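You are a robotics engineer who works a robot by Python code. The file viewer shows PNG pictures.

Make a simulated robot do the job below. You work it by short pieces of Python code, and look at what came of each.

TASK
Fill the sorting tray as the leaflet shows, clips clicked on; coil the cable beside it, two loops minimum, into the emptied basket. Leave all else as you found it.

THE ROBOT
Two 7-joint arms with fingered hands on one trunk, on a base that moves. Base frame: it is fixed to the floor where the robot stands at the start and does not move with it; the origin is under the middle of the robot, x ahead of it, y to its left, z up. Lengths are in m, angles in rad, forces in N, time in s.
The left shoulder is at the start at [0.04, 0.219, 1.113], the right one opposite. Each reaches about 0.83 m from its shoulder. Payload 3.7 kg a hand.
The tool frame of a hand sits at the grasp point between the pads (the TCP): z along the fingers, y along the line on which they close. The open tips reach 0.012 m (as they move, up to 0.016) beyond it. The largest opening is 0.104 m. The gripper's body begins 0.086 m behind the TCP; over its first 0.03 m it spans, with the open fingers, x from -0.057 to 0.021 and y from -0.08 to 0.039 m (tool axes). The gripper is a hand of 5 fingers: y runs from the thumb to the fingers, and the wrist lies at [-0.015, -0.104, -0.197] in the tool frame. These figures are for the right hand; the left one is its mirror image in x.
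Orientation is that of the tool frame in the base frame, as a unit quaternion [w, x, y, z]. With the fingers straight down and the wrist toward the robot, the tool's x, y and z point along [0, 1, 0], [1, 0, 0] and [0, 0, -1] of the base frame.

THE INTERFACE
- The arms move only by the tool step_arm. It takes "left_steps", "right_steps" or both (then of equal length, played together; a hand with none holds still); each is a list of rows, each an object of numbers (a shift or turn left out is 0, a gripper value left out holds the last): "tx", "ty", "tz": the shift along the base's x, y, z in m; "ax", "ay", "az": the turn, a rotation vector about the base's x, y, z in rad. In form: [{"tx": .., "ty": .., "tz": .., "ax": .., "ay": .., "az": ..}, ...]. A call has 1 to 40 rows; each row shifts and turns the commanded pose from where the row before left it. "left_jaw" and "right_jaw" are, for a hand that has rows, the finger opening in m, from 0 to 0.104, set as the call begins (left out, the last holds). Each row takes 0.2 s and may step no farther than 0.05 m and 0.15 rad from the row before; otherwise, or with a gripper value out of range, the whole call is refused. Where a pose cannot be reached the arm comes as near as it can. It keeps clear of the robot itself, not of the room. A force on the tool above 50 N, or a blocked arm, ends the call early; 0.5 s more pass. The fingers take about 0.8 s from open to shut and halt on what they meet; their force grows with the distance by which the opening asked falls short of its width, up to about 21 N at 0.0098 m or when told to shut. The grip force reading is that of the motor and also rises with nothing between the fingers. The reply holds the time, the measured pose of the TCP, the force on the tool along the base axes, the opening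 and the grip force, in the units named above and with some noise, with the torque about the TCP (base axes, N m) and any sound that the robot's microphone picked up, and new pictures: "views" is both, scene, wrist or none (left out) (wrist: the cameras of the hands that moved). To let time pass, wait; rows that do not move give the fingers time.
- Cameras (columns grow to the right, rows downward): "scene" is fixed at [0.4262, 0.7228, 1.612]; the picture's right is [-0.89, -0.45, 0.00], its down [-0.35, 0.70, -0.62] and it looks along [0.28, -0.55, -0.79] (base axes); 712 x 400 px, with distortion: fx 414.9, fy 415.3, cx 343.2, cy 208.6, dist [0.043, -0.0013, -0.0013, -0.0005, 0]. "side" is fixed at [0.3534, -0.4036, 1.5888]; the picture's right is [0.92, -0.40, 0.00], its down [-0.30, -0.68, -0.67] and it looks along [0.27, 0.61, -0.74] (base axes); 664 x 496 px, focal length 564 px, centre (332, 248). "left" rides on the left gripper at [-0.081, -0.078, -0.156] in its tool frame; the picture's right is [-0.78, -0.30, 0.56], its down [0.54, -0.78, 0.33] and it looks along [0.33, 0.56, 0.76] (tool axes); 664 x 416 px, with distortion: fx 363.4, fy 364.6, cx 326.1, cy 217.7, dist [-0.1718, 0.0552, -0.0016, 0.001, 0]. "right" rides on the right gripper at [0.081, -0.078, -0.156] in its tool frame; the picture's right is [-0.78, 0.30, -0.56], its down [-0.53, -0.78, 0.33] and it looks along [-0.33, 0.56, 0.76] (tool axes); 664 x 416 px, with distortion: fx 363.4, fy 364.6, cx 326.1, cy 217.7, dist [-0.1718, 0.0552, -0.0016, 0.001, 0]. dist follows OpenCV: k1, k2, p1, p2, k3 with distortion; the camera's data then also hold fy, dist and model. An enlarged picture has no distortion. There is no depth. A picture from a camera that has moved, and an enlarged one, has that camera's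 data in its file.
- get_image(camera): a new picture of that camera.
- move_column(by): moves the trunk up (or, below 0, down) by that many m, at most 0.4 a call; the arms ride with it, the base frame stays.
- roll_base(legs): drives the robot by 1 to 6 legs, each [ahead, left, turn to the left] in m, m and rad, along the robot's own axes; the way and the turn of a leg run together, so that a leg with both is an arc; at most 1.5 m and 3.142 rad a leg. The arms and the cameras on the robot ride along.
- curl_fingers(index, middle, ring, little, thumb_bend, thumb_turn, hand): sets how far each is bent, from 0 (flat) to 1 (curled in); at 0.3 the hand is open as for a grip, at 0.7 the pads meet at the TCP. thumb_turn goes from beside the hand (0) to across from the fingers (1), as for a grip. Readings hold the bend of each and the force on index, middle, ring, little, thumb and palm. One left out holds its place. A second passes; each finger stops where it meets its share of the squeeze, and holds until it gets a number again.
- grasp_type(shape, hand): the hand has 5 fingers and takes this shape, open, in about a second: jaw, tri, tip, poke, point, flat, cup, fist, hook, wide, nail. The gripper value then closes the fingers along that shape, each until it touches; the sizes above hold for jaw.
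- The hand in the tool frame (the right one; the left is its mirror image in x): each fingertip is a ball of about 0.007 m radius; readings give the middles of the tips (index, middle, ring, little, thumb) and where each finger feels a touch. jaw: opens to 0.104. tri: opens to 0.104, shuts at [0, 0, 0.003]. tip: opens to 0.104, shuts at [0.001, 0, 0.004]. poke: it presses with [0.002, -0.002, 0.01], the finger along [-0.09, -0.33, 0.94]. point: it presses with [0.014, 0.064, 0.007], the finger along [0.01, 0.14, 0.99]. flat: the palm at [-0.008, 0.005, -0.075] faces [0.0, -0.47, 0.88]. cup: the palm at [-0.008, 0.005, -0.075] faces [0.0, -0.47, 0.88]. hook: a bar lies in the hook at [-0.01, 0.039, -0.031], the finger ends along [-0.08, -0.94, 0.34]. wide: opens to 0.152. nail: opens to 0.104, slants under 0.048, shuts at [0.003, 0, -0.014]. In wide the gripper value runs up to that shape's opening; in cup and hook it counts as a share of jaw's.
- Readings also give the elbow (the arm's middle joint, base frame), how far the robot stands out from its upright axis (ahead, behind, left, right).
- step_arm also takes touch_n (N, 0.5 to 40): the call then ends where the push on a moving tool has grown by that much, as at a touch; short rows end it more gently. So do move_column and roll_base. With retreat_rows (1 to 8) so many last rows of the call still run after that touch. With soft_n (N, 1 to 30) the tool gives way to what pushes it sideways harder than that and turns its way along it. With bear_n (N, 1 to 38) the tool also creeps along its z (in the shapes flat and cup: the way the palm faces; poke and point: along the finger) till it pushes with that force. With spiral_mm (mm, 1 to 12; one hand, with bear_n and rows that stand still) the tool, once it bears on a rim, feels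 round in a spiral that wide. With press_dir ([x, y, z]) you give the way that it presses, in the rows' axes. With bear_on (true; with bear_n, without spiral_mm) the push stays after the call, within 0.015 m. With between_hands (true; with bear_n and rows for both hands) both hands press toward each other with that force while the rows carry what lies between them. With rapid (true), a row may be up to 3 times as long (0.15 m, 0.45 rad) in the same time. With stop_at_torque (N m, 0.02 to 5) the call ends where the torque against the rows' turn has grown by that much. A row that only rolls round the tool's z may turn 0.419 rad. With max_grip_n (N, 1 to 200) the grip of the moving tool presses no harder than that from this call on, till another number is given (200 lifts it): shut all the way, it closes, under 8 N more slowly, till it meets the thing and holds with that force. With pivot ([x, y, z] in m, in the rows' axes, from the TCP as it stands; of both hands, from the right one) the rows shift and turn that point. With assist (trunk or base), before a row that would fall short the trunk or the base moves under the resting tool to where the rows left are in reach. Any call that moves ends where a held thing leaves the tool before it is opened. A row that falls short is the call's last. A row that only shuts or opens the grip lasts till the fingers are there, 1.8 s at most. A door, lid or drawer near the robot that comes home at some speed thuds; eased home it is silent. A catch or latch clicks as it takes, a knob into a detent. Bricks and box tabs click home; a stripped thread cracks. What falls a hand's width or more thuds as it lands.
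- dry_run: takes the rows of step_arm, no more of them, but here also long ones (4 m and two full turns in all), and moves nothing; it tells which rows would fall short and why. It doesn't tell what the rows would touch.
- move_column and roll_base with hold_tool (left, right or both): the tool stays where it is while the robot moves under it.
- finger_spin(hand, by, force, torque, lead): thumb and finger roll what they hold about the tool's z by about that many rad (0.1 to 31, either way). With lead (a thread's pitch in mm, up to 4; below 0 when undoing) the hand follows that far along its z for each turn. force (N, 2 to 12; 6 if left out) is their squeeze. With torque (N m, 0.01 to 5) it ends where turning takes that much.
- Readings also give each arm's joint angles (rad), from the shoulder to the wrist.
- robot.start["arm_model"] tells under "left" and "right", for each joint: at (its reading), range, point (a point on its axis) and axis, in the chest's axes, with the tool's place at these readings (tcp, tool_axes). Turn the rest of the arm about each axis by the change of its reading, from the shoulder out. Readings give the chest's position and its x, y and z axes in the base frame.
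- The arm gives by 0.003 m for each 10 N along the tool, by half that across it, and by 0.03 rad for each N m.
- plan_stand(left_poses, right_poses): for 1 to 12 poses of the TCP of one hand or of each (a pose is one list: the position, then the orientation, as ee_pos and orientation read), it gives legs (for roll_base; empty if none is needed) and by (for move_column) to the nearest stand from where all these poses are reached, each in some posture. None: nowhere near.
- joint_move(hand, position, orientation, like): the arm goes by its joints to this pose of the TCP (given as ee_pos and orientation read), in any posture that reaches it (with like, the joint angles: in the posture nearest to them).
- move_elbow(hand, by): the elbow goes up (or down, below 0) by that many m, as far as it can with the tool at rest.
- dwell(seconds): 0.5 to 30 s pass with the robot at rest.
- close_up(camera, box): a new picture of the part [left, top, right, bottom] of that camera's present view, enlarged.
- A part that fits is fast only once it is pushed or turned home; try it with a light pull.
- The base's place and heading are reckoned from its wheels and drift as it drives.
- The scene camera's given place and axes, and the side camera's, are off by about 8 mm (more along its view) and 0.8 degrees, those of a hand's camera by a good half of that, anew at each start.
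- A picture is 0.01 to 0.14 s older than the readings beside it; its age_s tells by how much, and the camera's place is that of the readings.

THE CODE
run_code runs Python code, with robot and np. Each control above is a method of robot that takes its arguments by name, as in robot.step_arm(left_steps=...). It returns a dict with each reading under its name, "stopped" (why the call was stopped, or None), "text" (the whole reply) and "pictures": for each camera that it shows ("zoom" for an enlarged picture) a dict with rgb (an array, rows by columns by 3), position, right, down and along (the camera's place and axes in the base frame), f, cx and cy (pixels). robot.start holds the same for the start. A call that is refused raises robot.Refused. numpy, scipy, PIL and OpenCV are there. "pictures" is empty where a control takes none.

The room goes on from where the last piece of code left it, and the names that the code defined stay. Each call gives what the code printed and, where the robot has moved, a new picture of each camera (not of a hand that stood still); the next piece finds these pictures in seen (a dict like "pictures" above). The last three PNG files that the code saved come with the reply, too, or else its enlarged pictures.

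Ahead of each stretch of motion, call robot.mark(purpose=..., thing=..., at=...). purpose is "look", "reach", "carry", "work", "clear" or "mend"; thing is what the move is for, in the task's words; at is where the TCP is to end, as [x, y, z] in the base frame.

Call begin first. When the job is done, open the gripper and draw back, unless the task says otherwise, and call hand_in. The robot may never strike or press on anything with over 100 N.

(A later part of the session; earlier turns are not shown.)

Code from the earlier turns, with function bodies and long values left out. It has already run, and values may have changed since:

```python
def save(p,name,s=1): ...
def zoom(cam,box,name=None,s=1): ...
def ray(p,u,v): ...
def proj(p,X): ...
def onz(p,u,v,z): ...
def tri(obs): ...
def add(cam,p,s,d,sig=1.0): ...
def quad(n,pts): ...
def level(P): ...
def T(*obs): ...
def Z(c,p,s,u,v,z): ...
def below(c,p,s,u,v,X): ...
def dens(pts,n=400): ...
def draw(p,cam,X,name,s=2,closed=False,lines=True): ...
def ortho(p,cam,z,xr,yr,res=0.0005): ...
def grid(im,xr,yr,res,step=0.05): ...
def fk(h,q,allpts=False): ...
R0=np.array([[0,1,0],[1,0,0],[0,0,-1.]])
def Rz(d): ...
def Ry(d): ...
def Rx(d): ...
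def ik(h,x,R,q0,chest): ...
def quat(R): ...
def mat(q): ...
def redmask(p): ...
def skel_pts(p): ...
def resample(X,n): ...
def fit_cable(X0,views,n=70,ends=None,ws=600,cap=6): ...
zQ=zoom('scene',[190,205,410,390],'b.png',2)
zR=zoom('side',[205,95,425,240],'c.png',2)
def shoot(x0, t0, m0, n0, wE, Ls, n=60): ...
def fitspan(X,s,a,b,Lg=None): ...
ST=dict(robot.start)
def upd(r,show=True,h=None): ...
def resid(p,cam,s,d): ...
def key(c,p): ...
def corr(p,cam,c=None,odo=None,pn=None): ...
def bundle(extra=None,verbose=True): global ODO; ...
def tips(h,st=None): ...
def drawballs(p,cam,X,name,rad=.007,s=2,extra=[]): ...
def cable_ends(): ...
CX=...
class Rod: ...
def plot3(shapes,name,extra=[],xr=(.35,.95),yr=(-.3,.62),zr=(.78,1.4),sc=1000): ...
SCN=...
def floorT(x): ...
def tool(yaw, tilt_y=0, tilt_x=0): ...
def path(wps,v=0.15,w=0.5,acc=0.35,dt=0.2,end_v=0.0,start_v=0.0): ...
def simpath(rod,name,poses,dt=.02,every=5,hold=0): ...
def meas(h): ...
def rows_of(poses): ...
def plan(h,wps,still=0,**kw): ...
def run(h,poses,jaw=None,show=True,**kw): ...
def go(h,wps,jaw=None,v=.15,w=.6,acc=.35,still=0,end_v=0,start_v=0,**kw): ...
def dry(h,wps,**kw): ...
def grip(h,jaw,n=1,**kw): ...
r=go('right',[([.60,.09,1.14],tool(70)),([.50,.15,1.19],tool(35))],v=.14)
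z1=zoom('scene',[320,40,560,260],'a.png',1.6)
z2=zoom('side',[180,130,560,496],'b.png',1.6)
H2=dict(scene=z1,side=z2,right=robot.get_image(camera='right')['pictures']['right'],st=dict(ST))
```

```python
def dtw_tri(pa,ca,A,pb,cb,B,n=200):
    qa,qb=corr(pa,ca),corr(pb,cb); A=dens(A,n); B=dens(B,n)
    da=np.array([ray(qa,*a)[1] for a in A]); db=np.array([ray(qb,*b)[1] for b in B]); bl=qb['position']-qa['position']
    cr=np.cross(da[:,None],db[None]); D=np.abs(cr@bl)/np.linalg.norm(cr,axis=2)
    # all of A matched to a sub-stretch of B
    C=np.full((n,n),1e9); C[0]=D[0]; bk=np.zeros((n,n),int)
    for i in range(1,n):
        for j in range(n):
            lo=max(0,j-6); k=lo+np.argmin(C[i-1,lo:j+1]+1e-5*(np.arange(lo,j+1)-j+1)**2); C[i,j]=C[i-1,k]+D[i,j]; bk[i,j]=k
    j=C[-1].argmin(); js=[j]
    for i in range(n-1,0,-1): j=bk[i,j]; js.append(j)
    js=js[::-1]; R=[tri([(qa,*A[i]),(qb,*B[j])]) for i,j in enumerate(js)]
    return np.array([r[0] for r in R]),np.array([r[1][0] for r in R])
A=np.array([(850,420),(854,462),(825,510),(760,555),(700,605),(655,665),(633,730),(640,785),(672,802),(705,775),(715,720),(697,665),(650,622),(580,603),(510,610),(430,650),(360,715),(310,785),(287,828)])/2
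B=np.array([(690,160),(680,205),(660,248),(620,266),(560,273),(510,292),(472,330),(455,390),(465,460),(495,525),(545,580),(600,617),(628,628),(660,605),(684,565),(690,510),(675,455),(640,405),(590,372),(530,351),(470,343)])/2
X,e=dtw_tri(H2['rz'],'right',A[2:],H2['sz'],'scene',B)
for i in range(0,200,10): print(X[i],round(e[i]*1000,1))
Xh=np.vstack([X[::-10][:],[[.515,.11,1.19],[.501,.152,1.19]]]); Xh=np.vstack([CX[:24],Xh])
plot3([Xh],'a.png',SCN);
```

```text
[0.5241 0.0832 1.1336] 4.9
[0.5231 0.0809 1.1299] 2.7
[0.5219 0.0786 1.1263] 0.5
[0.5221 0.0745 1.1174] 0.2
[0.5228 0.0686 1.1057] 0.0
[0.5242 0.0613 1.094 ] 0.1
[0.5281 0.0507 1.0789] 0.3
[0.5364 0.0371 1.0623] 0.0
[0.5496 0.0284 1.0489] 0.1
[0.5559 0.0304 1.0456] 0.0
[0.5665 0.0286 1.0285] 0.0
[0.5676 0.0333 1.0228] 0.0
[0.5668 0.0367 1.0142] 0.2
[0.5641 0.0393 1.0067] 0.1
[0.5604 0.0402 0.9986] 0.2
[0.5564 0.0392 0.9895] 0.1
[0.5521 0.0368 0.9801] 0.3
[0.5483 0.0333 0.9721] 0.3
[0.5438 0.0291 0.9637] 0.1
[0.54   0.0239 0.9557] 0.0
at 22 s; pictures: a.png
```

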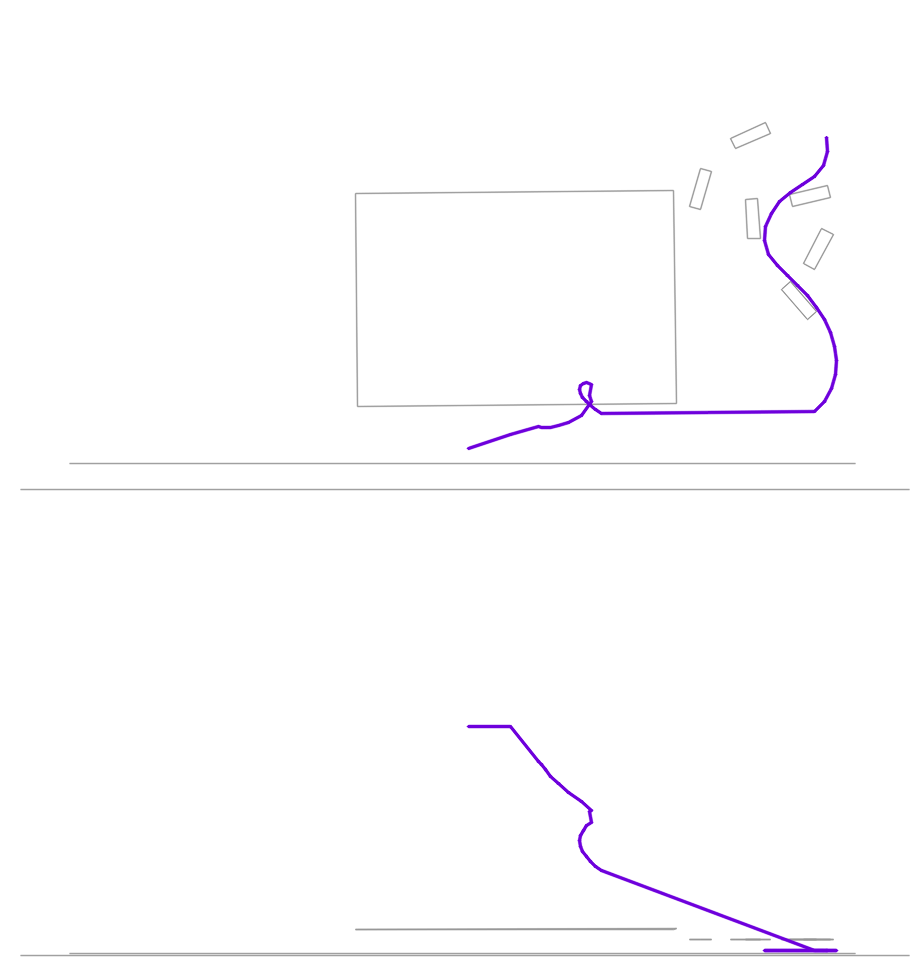

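```python
robot.mark(purpose='carry',thing='the cable, onto the strip in front of the tray',at=[0.495,0.27,0.85])
w_=[([.478,.21,1.10],tool(15)),([.48,.255,.985],Rx(10)@tool(-5))]
dry('right',w_+[([.495,.27,.85],Rx(15)@Ry(-15)@tool(-15))])
r=go('right',w_,v=.13)
z1=zoom('scene',[320,100,520,330],'a.png',1.6); z2=zoom('side',[180,130,560,496],'b.png',1.6)
```

```text
every row is in reach
right fingertips at the last pose, as now bent (base frame): [[0.502, 0.279, 0.85], [0.496, 0.262, 0.843], [0.467, 0.233, 0.902], [0.462, 0.221, 0.904], [0.49, 0.275, 0.845]]
right t 24.3 pos [0.4783, 0.2544, 0.985] rpy [10.1  0.8 -4.8] F [-0.5, 0.2, -0.6] M [0.02, 0.01, 0.0] gap 0.0002 g 11.9 [0.0, 0.0, 0.0, 0.0, 0.0, 0.0] q [ 2.14  0.04 -1.7   2.18  1.38 -1.43  2.34]
  | right joints allow a turn about the tool's z of: [1.396, -1.396]
   err mm [-1.7 -0.6  0. ] deg [ 0.15 -0.05  0.12]
at 24 s; pictures: scene, right, side, a.png, b.png
```

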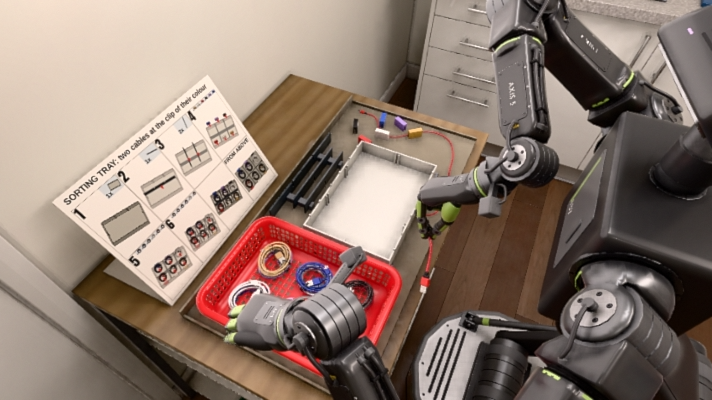

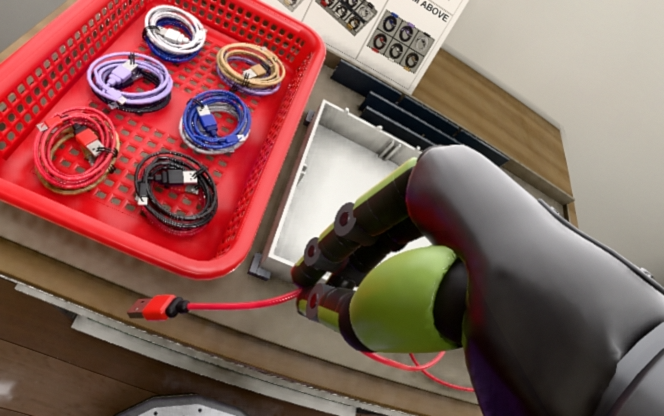

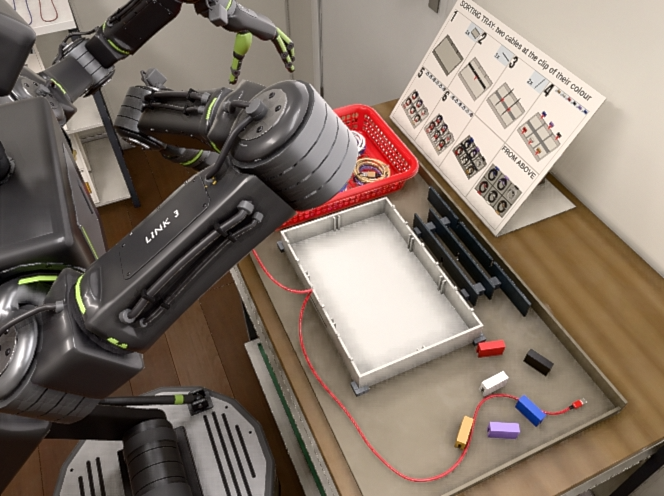

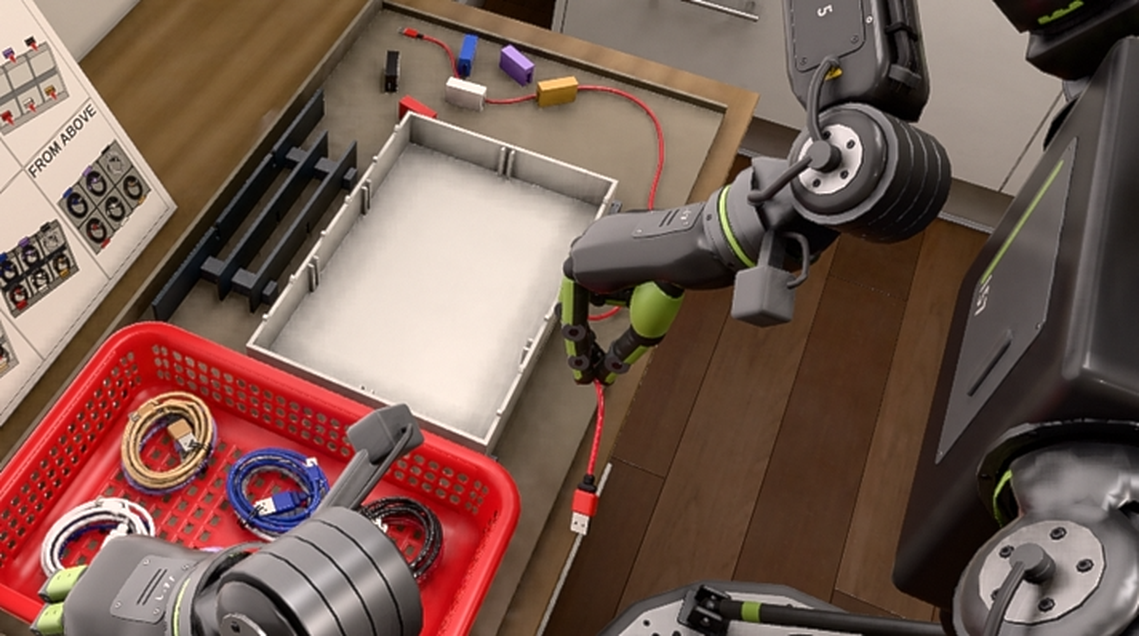

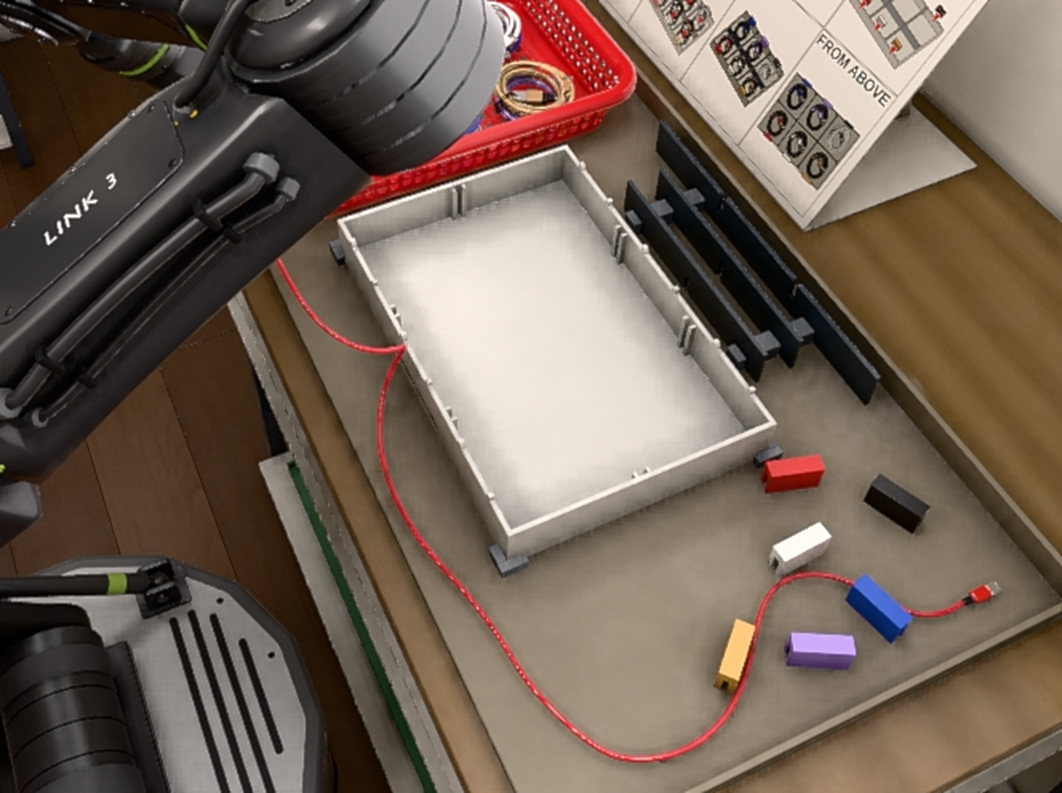

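```python
robot.mark(purpose='carry',thing='the cable, onto the strip in front of the tray',at=[0.48,0.335,0.868])
w_=[([.476,.315,.91],Rx(15)@Ry(-15)@tool(-10)),([.479,.335,.868],Rx(15)@Ry(-22)@tool(-24))]
dry('right',w_)
poses=plan('right',w_,v=.09)
d=robot.dry_run(right_steps=rows_of(poses))['text']
if d.startswith('every'):
    r=run('right',poses)
    z1=zoom('scene',[330,160,500,380],'a.png',1.6); z2=zoom('side',[180,130,480,450],'b.png',1.6)
```

```text
right hand would fall short: row 7 (row 7: joint 2, 6 at its end (1 is at the shoulder); short by 0.004 m and 0.035 rad; the last pose is in reach with the trunk moved by -0.1 m; with assist the robot looks for a place from which the rows are in reach)
right fingertips at the last pose, as now bent (base frame): [[0.487, 0.343, 0.869], [0.479, 0.327, 0.86], [0.441, 0.301, 0.915], [0.433, 0.29, 0.916], [0.475, 0.341, 0.863]]
at 24 s; pictures: scene, side
```

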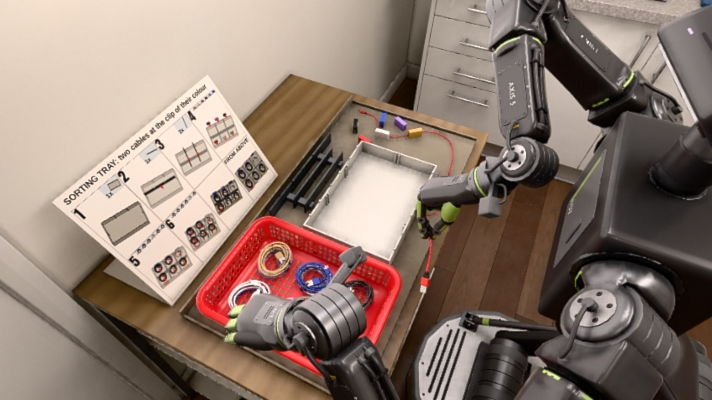

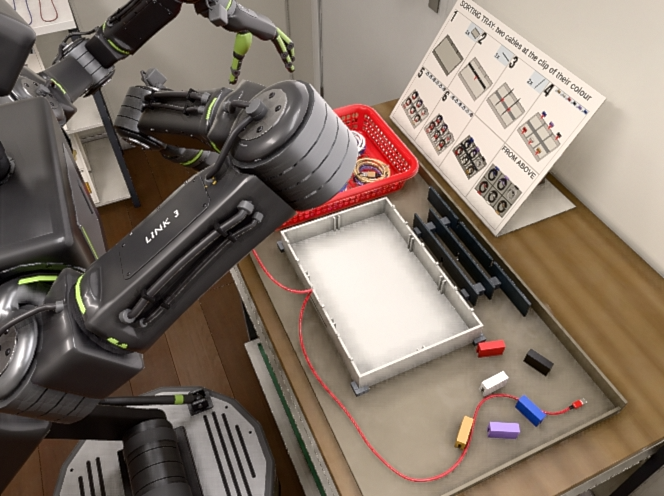

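```python
for roll,lean,yaw,y,z in [(25,-15,-20,.325,.858),(25,-20,-15,.32,.858),(20,-15,-18,.32,.862)]:
    w_=[([.476,y-.015,.91],Rx(roll*.8)@Ry(lean*.7)@tool(-10)),([.479,y,z],Rx(roll)@Ry(lean)@tool(yaw))]
    poses=plan('right',w_,v=.09); print(roll,lean,yaw,robot.dry_run(right_steps=rows_of(poses))['text'])
    Rr=w_[-1][1]; print('plug tip',np.array(w_[-1][0])+Rr@R0.T@[-.033,.074,-.076],'cam',np.array(w_[-1][0])+Rr@[.081,-.078,-.156],'wrist',np.array(w_[-1][0])+Rr@[-.015,-.104,-.197])
print(ST['right_elbow'])
```

```text
25 -15 -20 every row is in reach
right fingertips at the last pose, as now bent (base frame): [[0.486, 0.334, 0.86], [0.479, 0.318, 0.849], [0.449, 0.28, 0.903], [0.443, 0.269, 0.902], [0.474, 0.331, 0.855]]
plug tip [0.4932 0.4299 0.8243] cam [0.3946 0.3595 1.0273] wrist [0.3287 0.2753 1.0154]
25 -20 -15 every row is in reach
right fingertips at the last pose, as now bent (base frame): [[0.486, 0.329, 0.86], [0.48, 0.313, 0.849], [0.446, 0.275, 0.9], [0.44, 0.263, 0.899], [0.474, 0.325, 0.854]]
plug tip [0.493  0.4245 0.8231] cam [0.3745 0.3551 1.0156] wrist [0.3136 0.2681 0.9987]
20 -15 -18 every row is in reach
right fingertips at the last pose, as now bent (base frame): [[0.486, 0.329, 0.863], [0.479, 0.313, 0.854], [0.45, 0.279, 0.91], [0.444, 0.267, 0.911], [0.474, 0.325, 0.858]]
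plug tip [0.4904 0.4216 0.8185] cam [0.3911 0.3679 1.0262] wrist [0.328  0.2809 1.0217]
[0.4734, -0.0416, 1.2815]
at 24 s; pictures: scene, side
```

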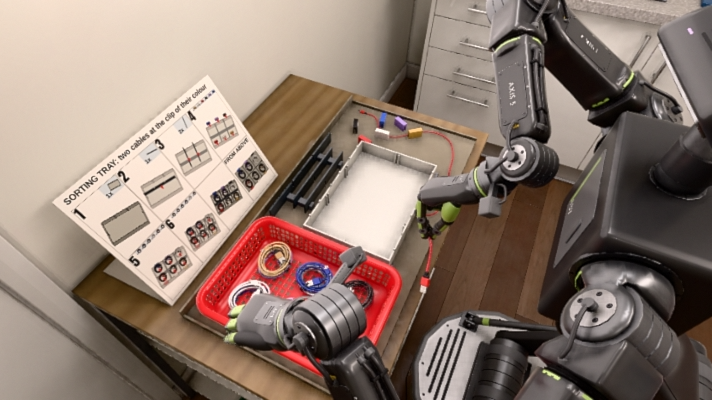

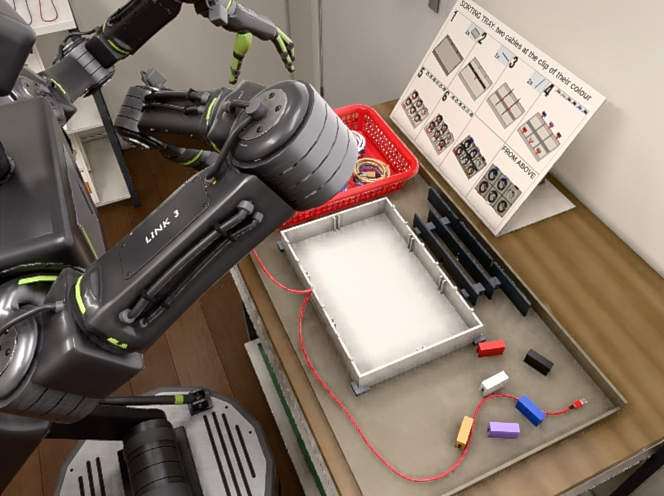

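```python
robot.mark(purpose='carry',thing='the cable, onto the strip in front of the tray',at=[0.479,0.315,0.852])
w_=[([.475,.305,.905],Rx(20)@Ry(-10)@tool(-8)),([.479,.315,.852],Rx(25)@Ry(-16)@tool(-21))]
r=go('right',w_,v=.09)
z1=zoom('scene',[330,160,500,380],'a.png',1.6); z2=zoom('side',[180,130,480,450],'b.png',1.6)
```

```text
right t 26.9 pos [0.478, 0.3139, 0.8513] rpy [ 29.1  -4.6 -26. ] F [-0.2, 0.2, -0.1] M [0.02, 0.0, 0.01] gap 0.0002 g 12.5 [0.0, 0.0, 0.1, 0.0, 0.0, 0.0] q [ 1.38 -0.22 -1.85  2.05  0.58 -1.96  2.81]
  | right joints allow a turn about the tool's z of: [0.175, -5.411]
   err mm [-1.  -1.1 -0.7] deg [ 0.1   0.01 -0.23]
at 27 s; pictures: scene, right, side, a.png, b.png
```

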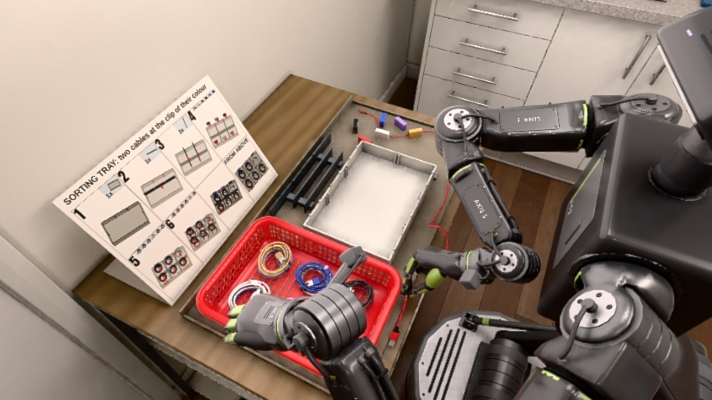

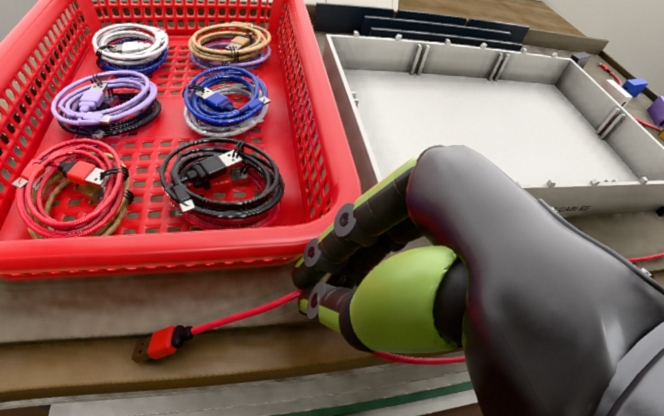

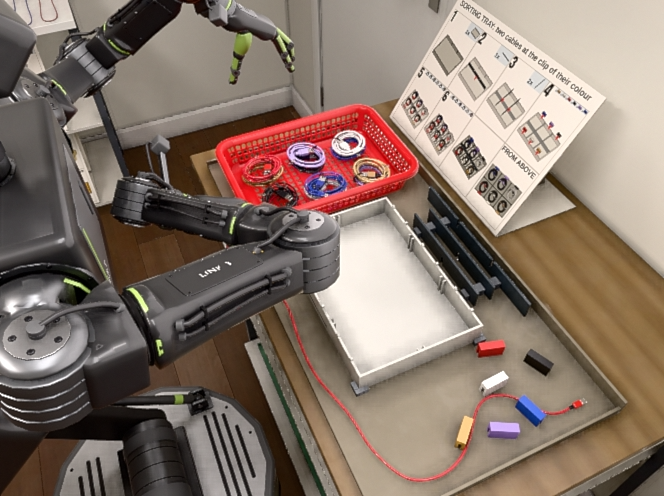

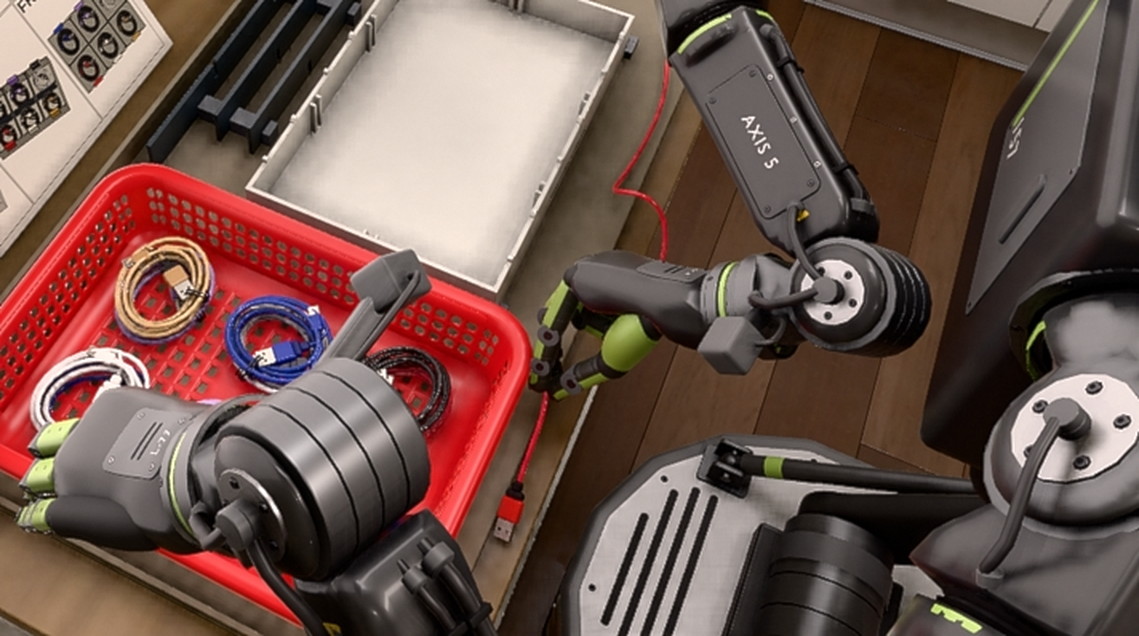

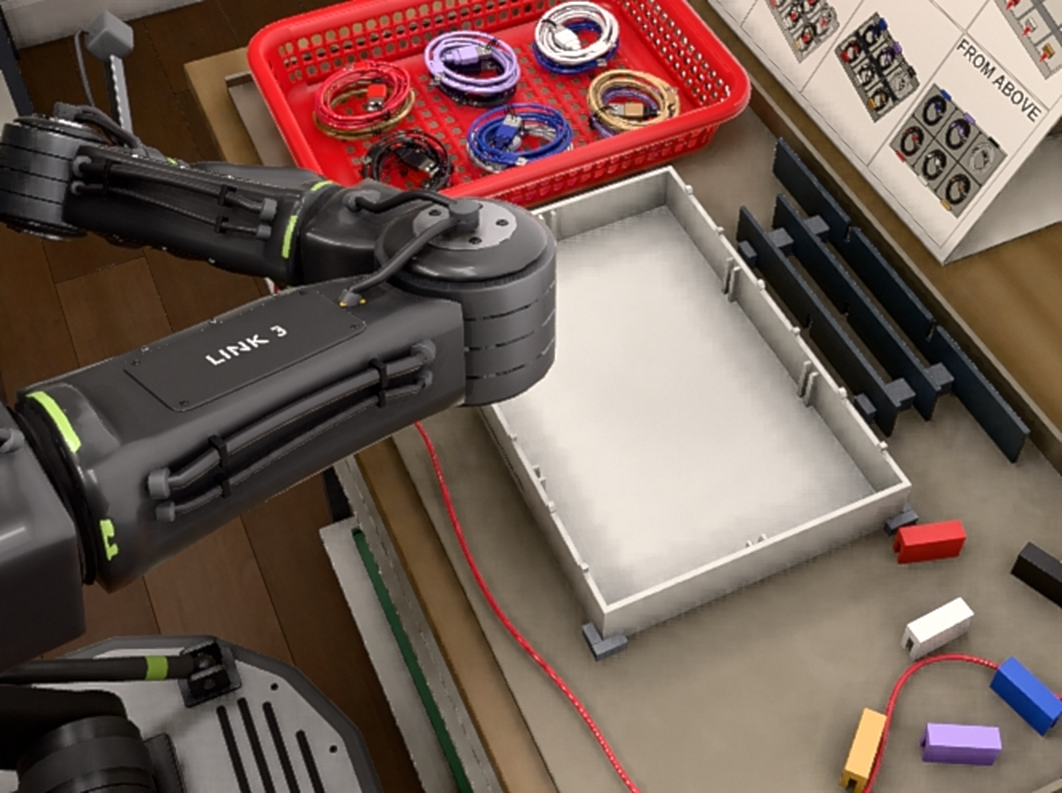

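```python
H3=dict(scene=zoom('scene',[380,190,480,360],'a.png',2),right=zoom('right',[330,230,664,416],'b.png',2),r2=zoom('right',[100,250,360,416]),side=zoom('side',[230,220,350,420],'c.png',1.6),st=dict(ST))
print('plug tip',T(('scene',z1,1.6,500,541),('right',seen['right'],1,136,350)),'boot',T(('scene',z1,1.6,518,483),('right',seen['right'],1,191,332)))
for u,v in [(665,255),(664,225),(658,205),(640,193),(615,188),(635,155),(660,110),(667,65)]:
    print([np.round(Z('scene',z1,1.6,u,v,z),3) for z in (.813,.84,.87)])
for u,v in [(380,355),(420,361),(460,360)]: print([np.round(Z('right',seen['right'],1,u,v,z),3) for z in (.813,.84,.87)])
```

```text
plug tip (array([0.4709, 0.4152, 0.8046]), [0.0006558338451612107, 0.0006558338451613359]) boot (array([0.4735, 0.3802, 0.8237]), [0.0017052395831700352, 0.0017052395831700518])
[array([0.444, 0.146, 0.813]), array([0.443, 0.166, 0.84 ]), array([0.442, 0.187, 0.87 ])]
[array([0.453, 0.119, 0.813]), array([0.452, 0.139, 0.84 ]), array([0.451, 0.162, 0.87 ])]
[array([0.464, 0.102, 0.813]), array([0.463, 0.123, 0.84 ]), array([0.461, 0.146, 0.87 ])]
[array([0.481, 0.097, 0.813]), array([0.479, 0.118, 0.84 ]), array([0.477, 0.141, 0.87 ])]
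[array([0.501, 0.102, 0.813]), array([0.499, 0.122, 0.84 ]), array([0.496, 0.146, 0.87 ])]
[array([0.498, 0.061, 0.813]), array([0.495, 0.083, 0.84 ]), array([0.492, 0.108, 0.87 ])]
[array([0.494, 0.004, 0.813]), array([0.492, 0.028, 0.84 ]), array([0.489, 0.055, 0.87 ])]
[array([ 0.506, -0.05 ,  0.813]), array([ 0.503, -0.024,  0.84 ]), array([0.5  , 0.005, 0.87 ])]
[array([0.452, 0.279, 0.813]), array([0.445, 0.288, 0.84 ]), array([0.437, 0.298, 0.87 ])]
[array([0.445, 0.256, 0.813]), array([0.439, 0.268, 0.84 ]), array([0.433, 0.281, 0.87 ])]
[array([0.442, 0.231, 0.813]), array([0.436, 0.246, 0.84 ]), array([0.43 , 0.264, 0.87 ])]
at 27 s; pictures: a.png, b.png, c.png
```

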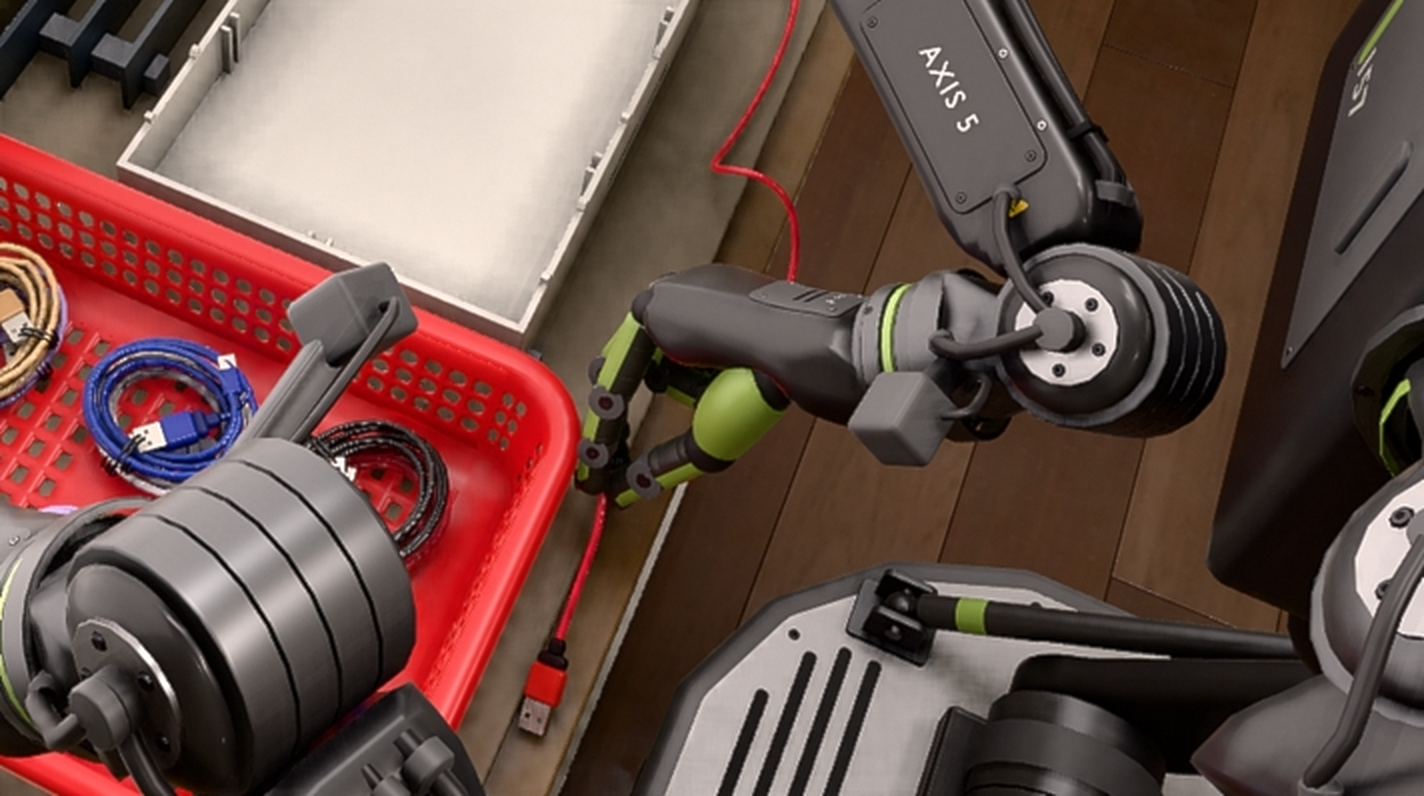

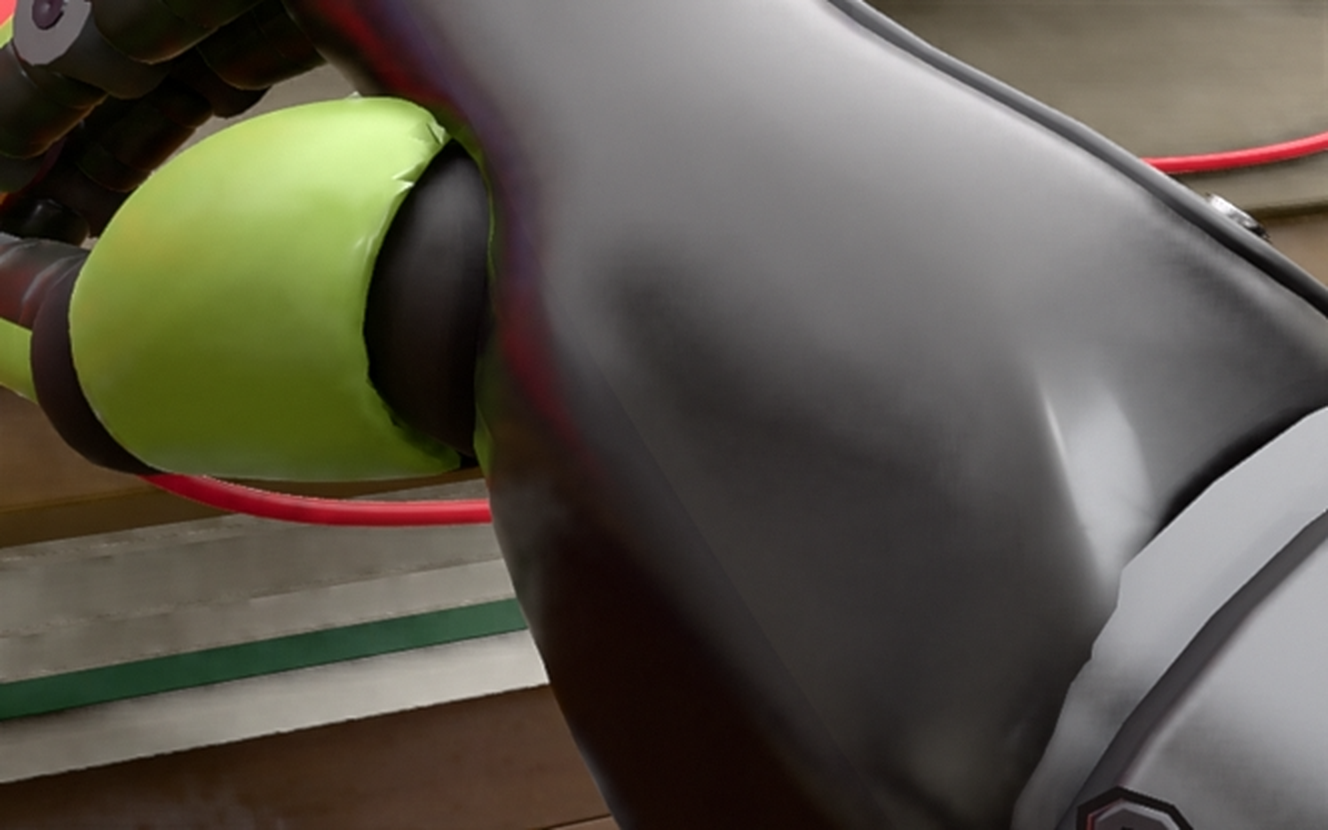

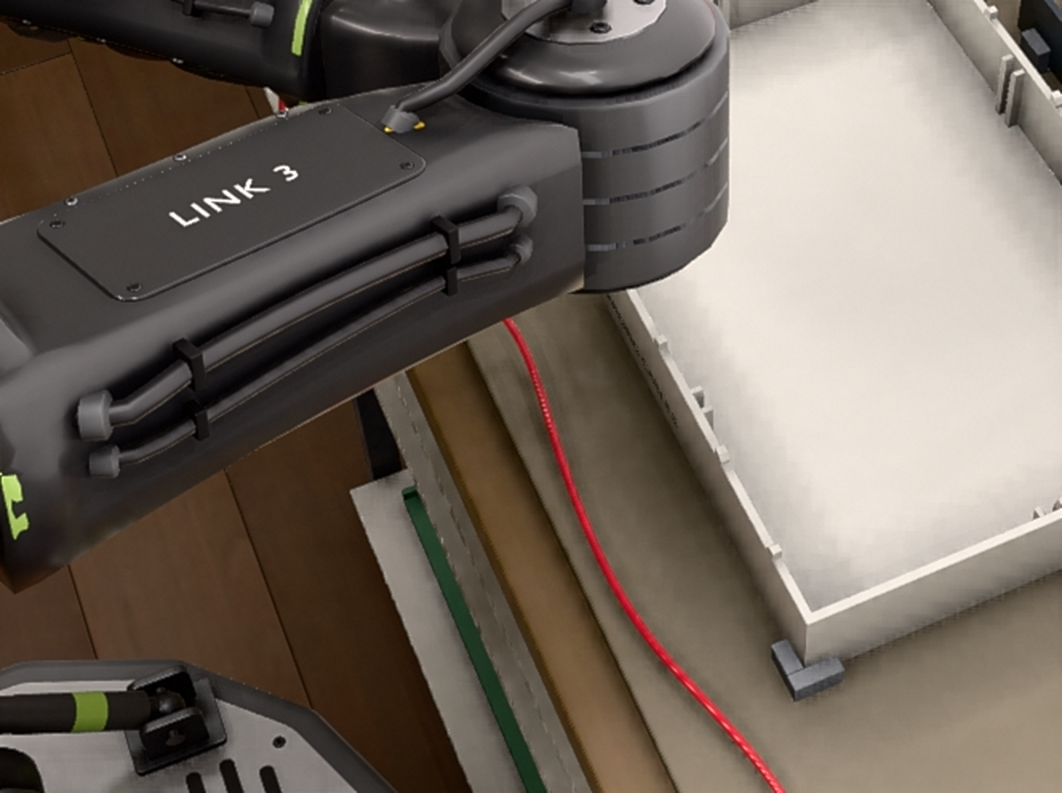

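```python
import io,contextlib
def dryq(h,wps,**kw):
    poses=plan(h,wps,**kw); st=int(np.ceil(len(poses)/40)); poses=poses[:-1:st]+[poses[-1]]
    return robot.dry_run(**{h+'_steps':rows_of(poses)})['text'].split('\n')[0]
for roll,lean,yaw,y,z in [(30,-16,-21,.335,.825),(35,-16,-21,.345,.825),(35,-22,-21,.345,.825),(40,-20,-25,.35,.825),(35,-16,-15,.35,.825)]:
    Rr=Rx(roll)@Ry(lean)@tool(yaw); print(roll,lean,yaw,y,dryq('right',[([.477,y,z],Rr)],v=.06)); print('   back',np.array([.477,y,z])+Rr@[.008,.042,-.04],'tip',np.array([.477,y,z])+Rr@[-.01,.002,.005])
def basket_rim(c,L,W,z,R=.04,th=0,n=10):
    pts=[]
    for k,(sx,sy) in enumerate([(1,1),(-1,1),(-1,-1),(1,-1)]):
        for a in np.linspace(0,np.pi/2,n)+k*np.pi/2: pts.append([sx*(L/2-R)+R*np.cos(a),sy*(W/2-R)+R*np.sin(a),0])
    pts.append(pts[0]); return np.array(pts)@Rz(th).T+[c[0],c[1],z]
BR=basket_rim((.673,.410),.356,.262,.866,th=.5)
draw(zQ,'scene',BR,'a.png'); draw(zR,'side',BR,'b.png'); draw(H2['rb'],'right',BR,'c.png')
```

```text
30 -16 -21 0.335 every row is in reach
   back [0.5064 0.3034 0.8646] tip [0.4767 0.3289 0.8154]
35 -16 -21 0.345 every row is in reach
   back [0.5064 0.3101 0.8616] tip [0.4767 0.3398 0.8149]
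35 -22 -21 0.345 every row is in reach
   back [0.501  0.3085 0.8639] tip [0.4773 0.3398 0.8149]
40 -20 -25 0.35 every row is in reach
   back [0.5023 0.3087 0.8579] tip [0.4764 0.346  0.8144]
35 -16 -15 0.35 every row is in reach
   back [0.507  0.3186 0.8643] tip [0.4777 0.3445 0.8151]
at 27 s; pictures: scene, side, a.png, b.png, c.png
```

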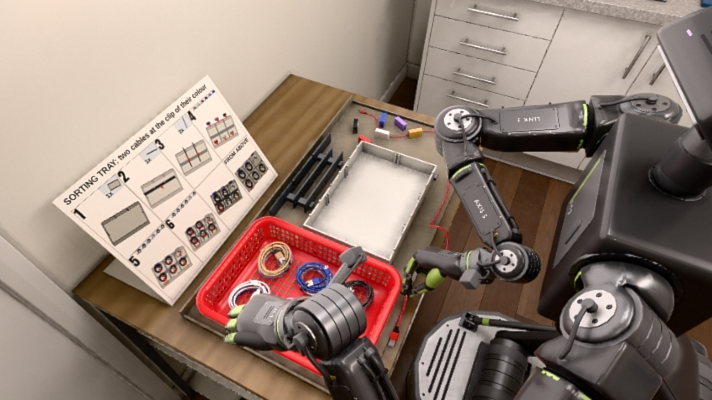

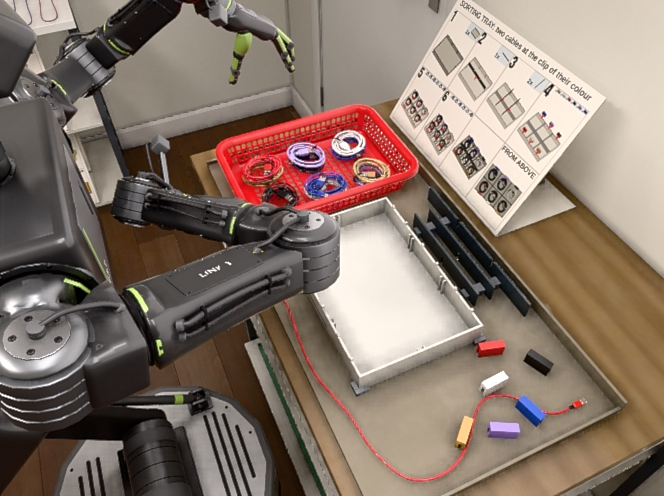

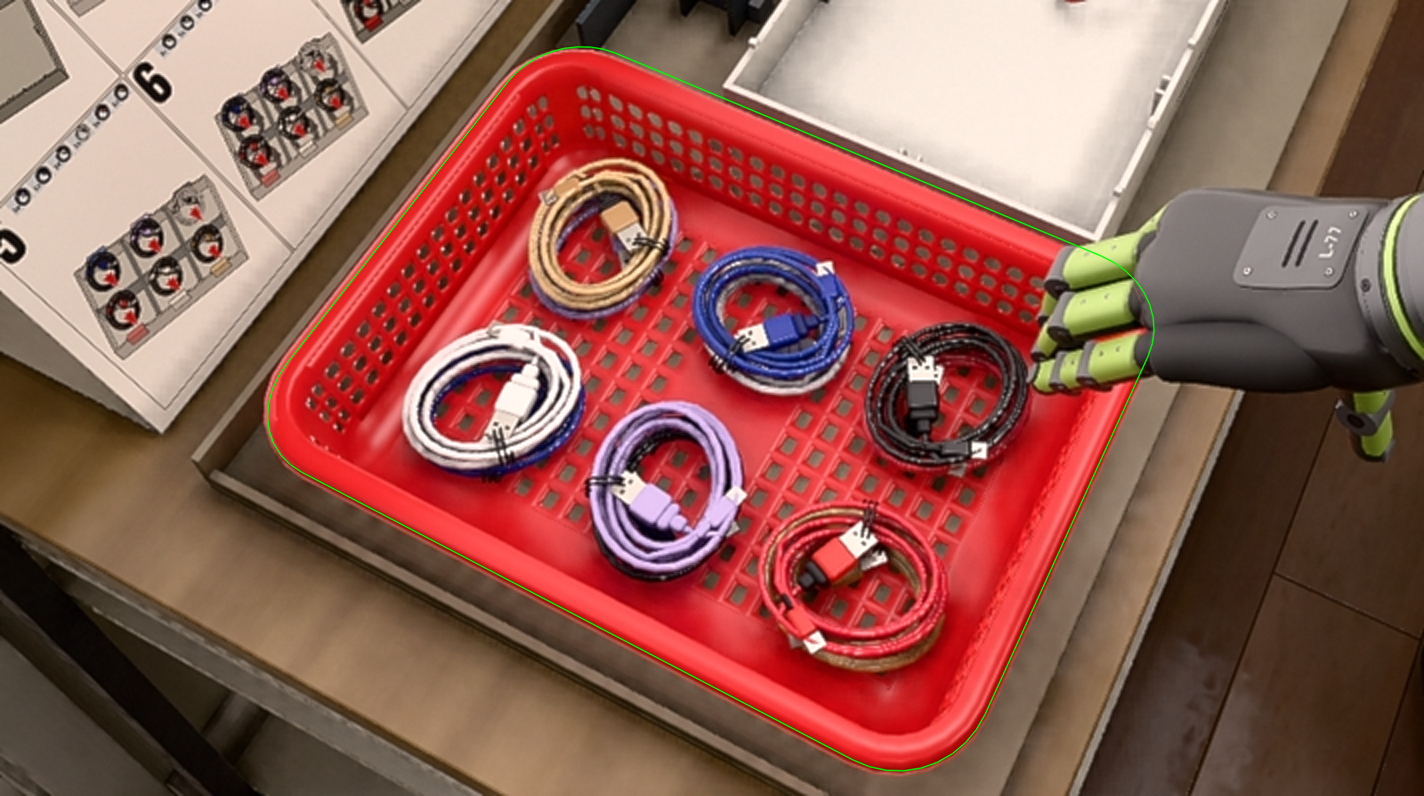

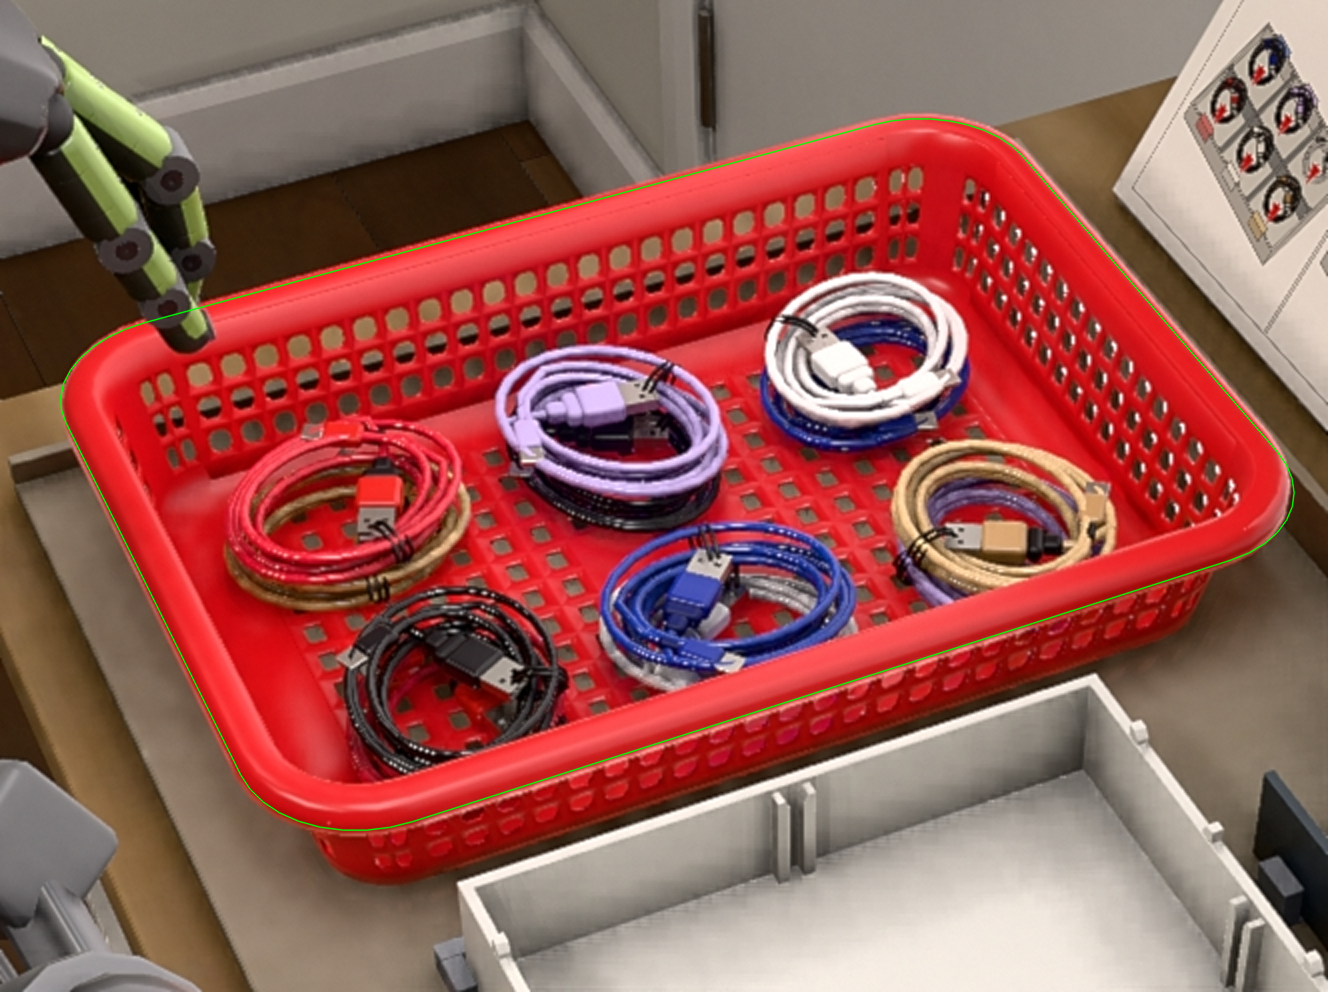

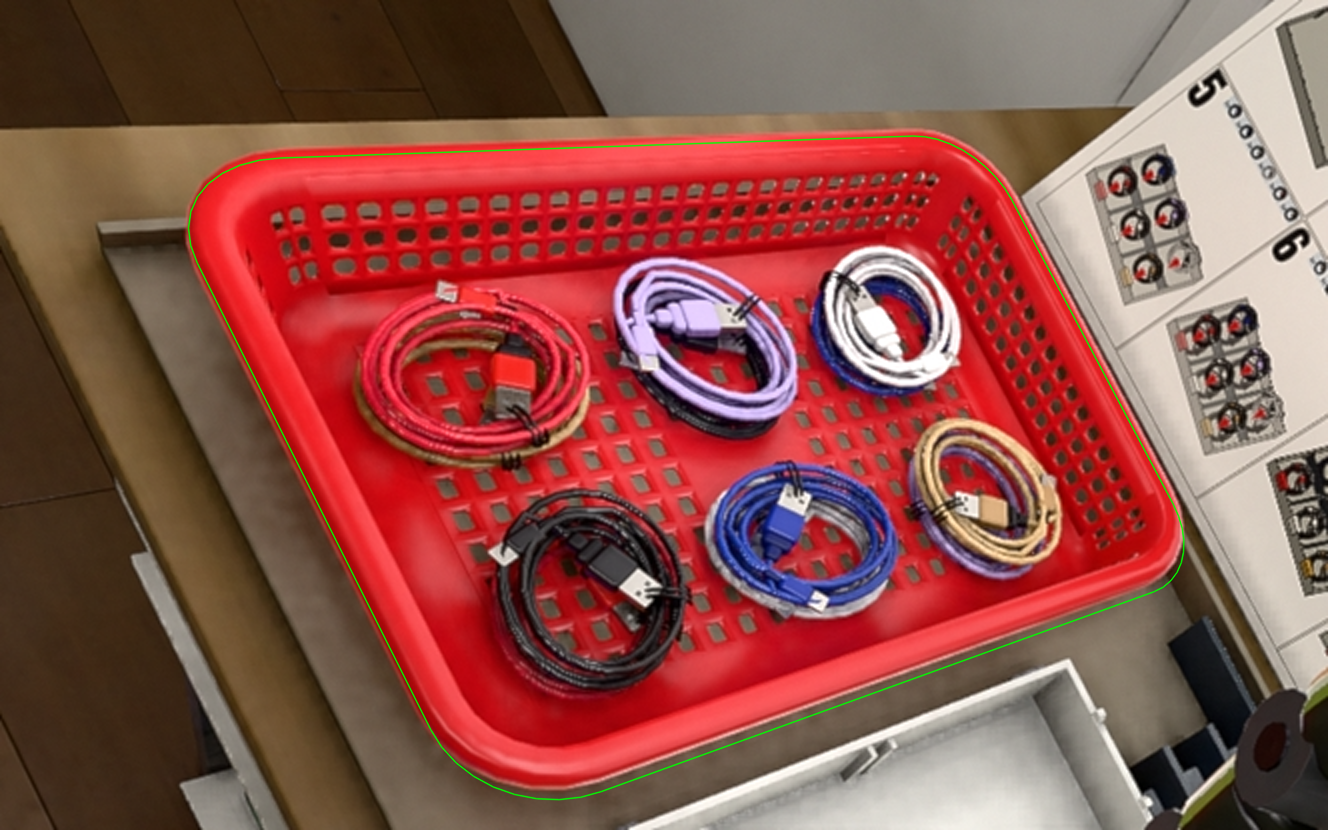

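```python
Rr=Rx(38)@Ry(-24)@tool(-23); w_=[([.475,.338,.842],Rx(34)@Ry(-21)@tool(-22)),([.476,.352,.825],Rr)]
d=dryq('right',w_,v=.05); print(d)
if d.startswith('every'):
    robot.mark(purpose='carry',thing='the cable, onto the strip in front of the tray',at=[0.476,0.352,0.825])
    r=go('right',w_,v=.05,w=.3,touch_n=4)
    z1=zoom('scene',[370,190,480,380],'a.png',2)
```

```text
right hand would fall short: row 4, 5, 6 (row 4: the arm would meet the robot's body; short by 0.003 m and 0.017 rad; the last pose is in reach with the trunk moved by 0.05 m; with assist the robot looks for a place from which the rows are in reach)
at 27 s; pictures: scene, side
```

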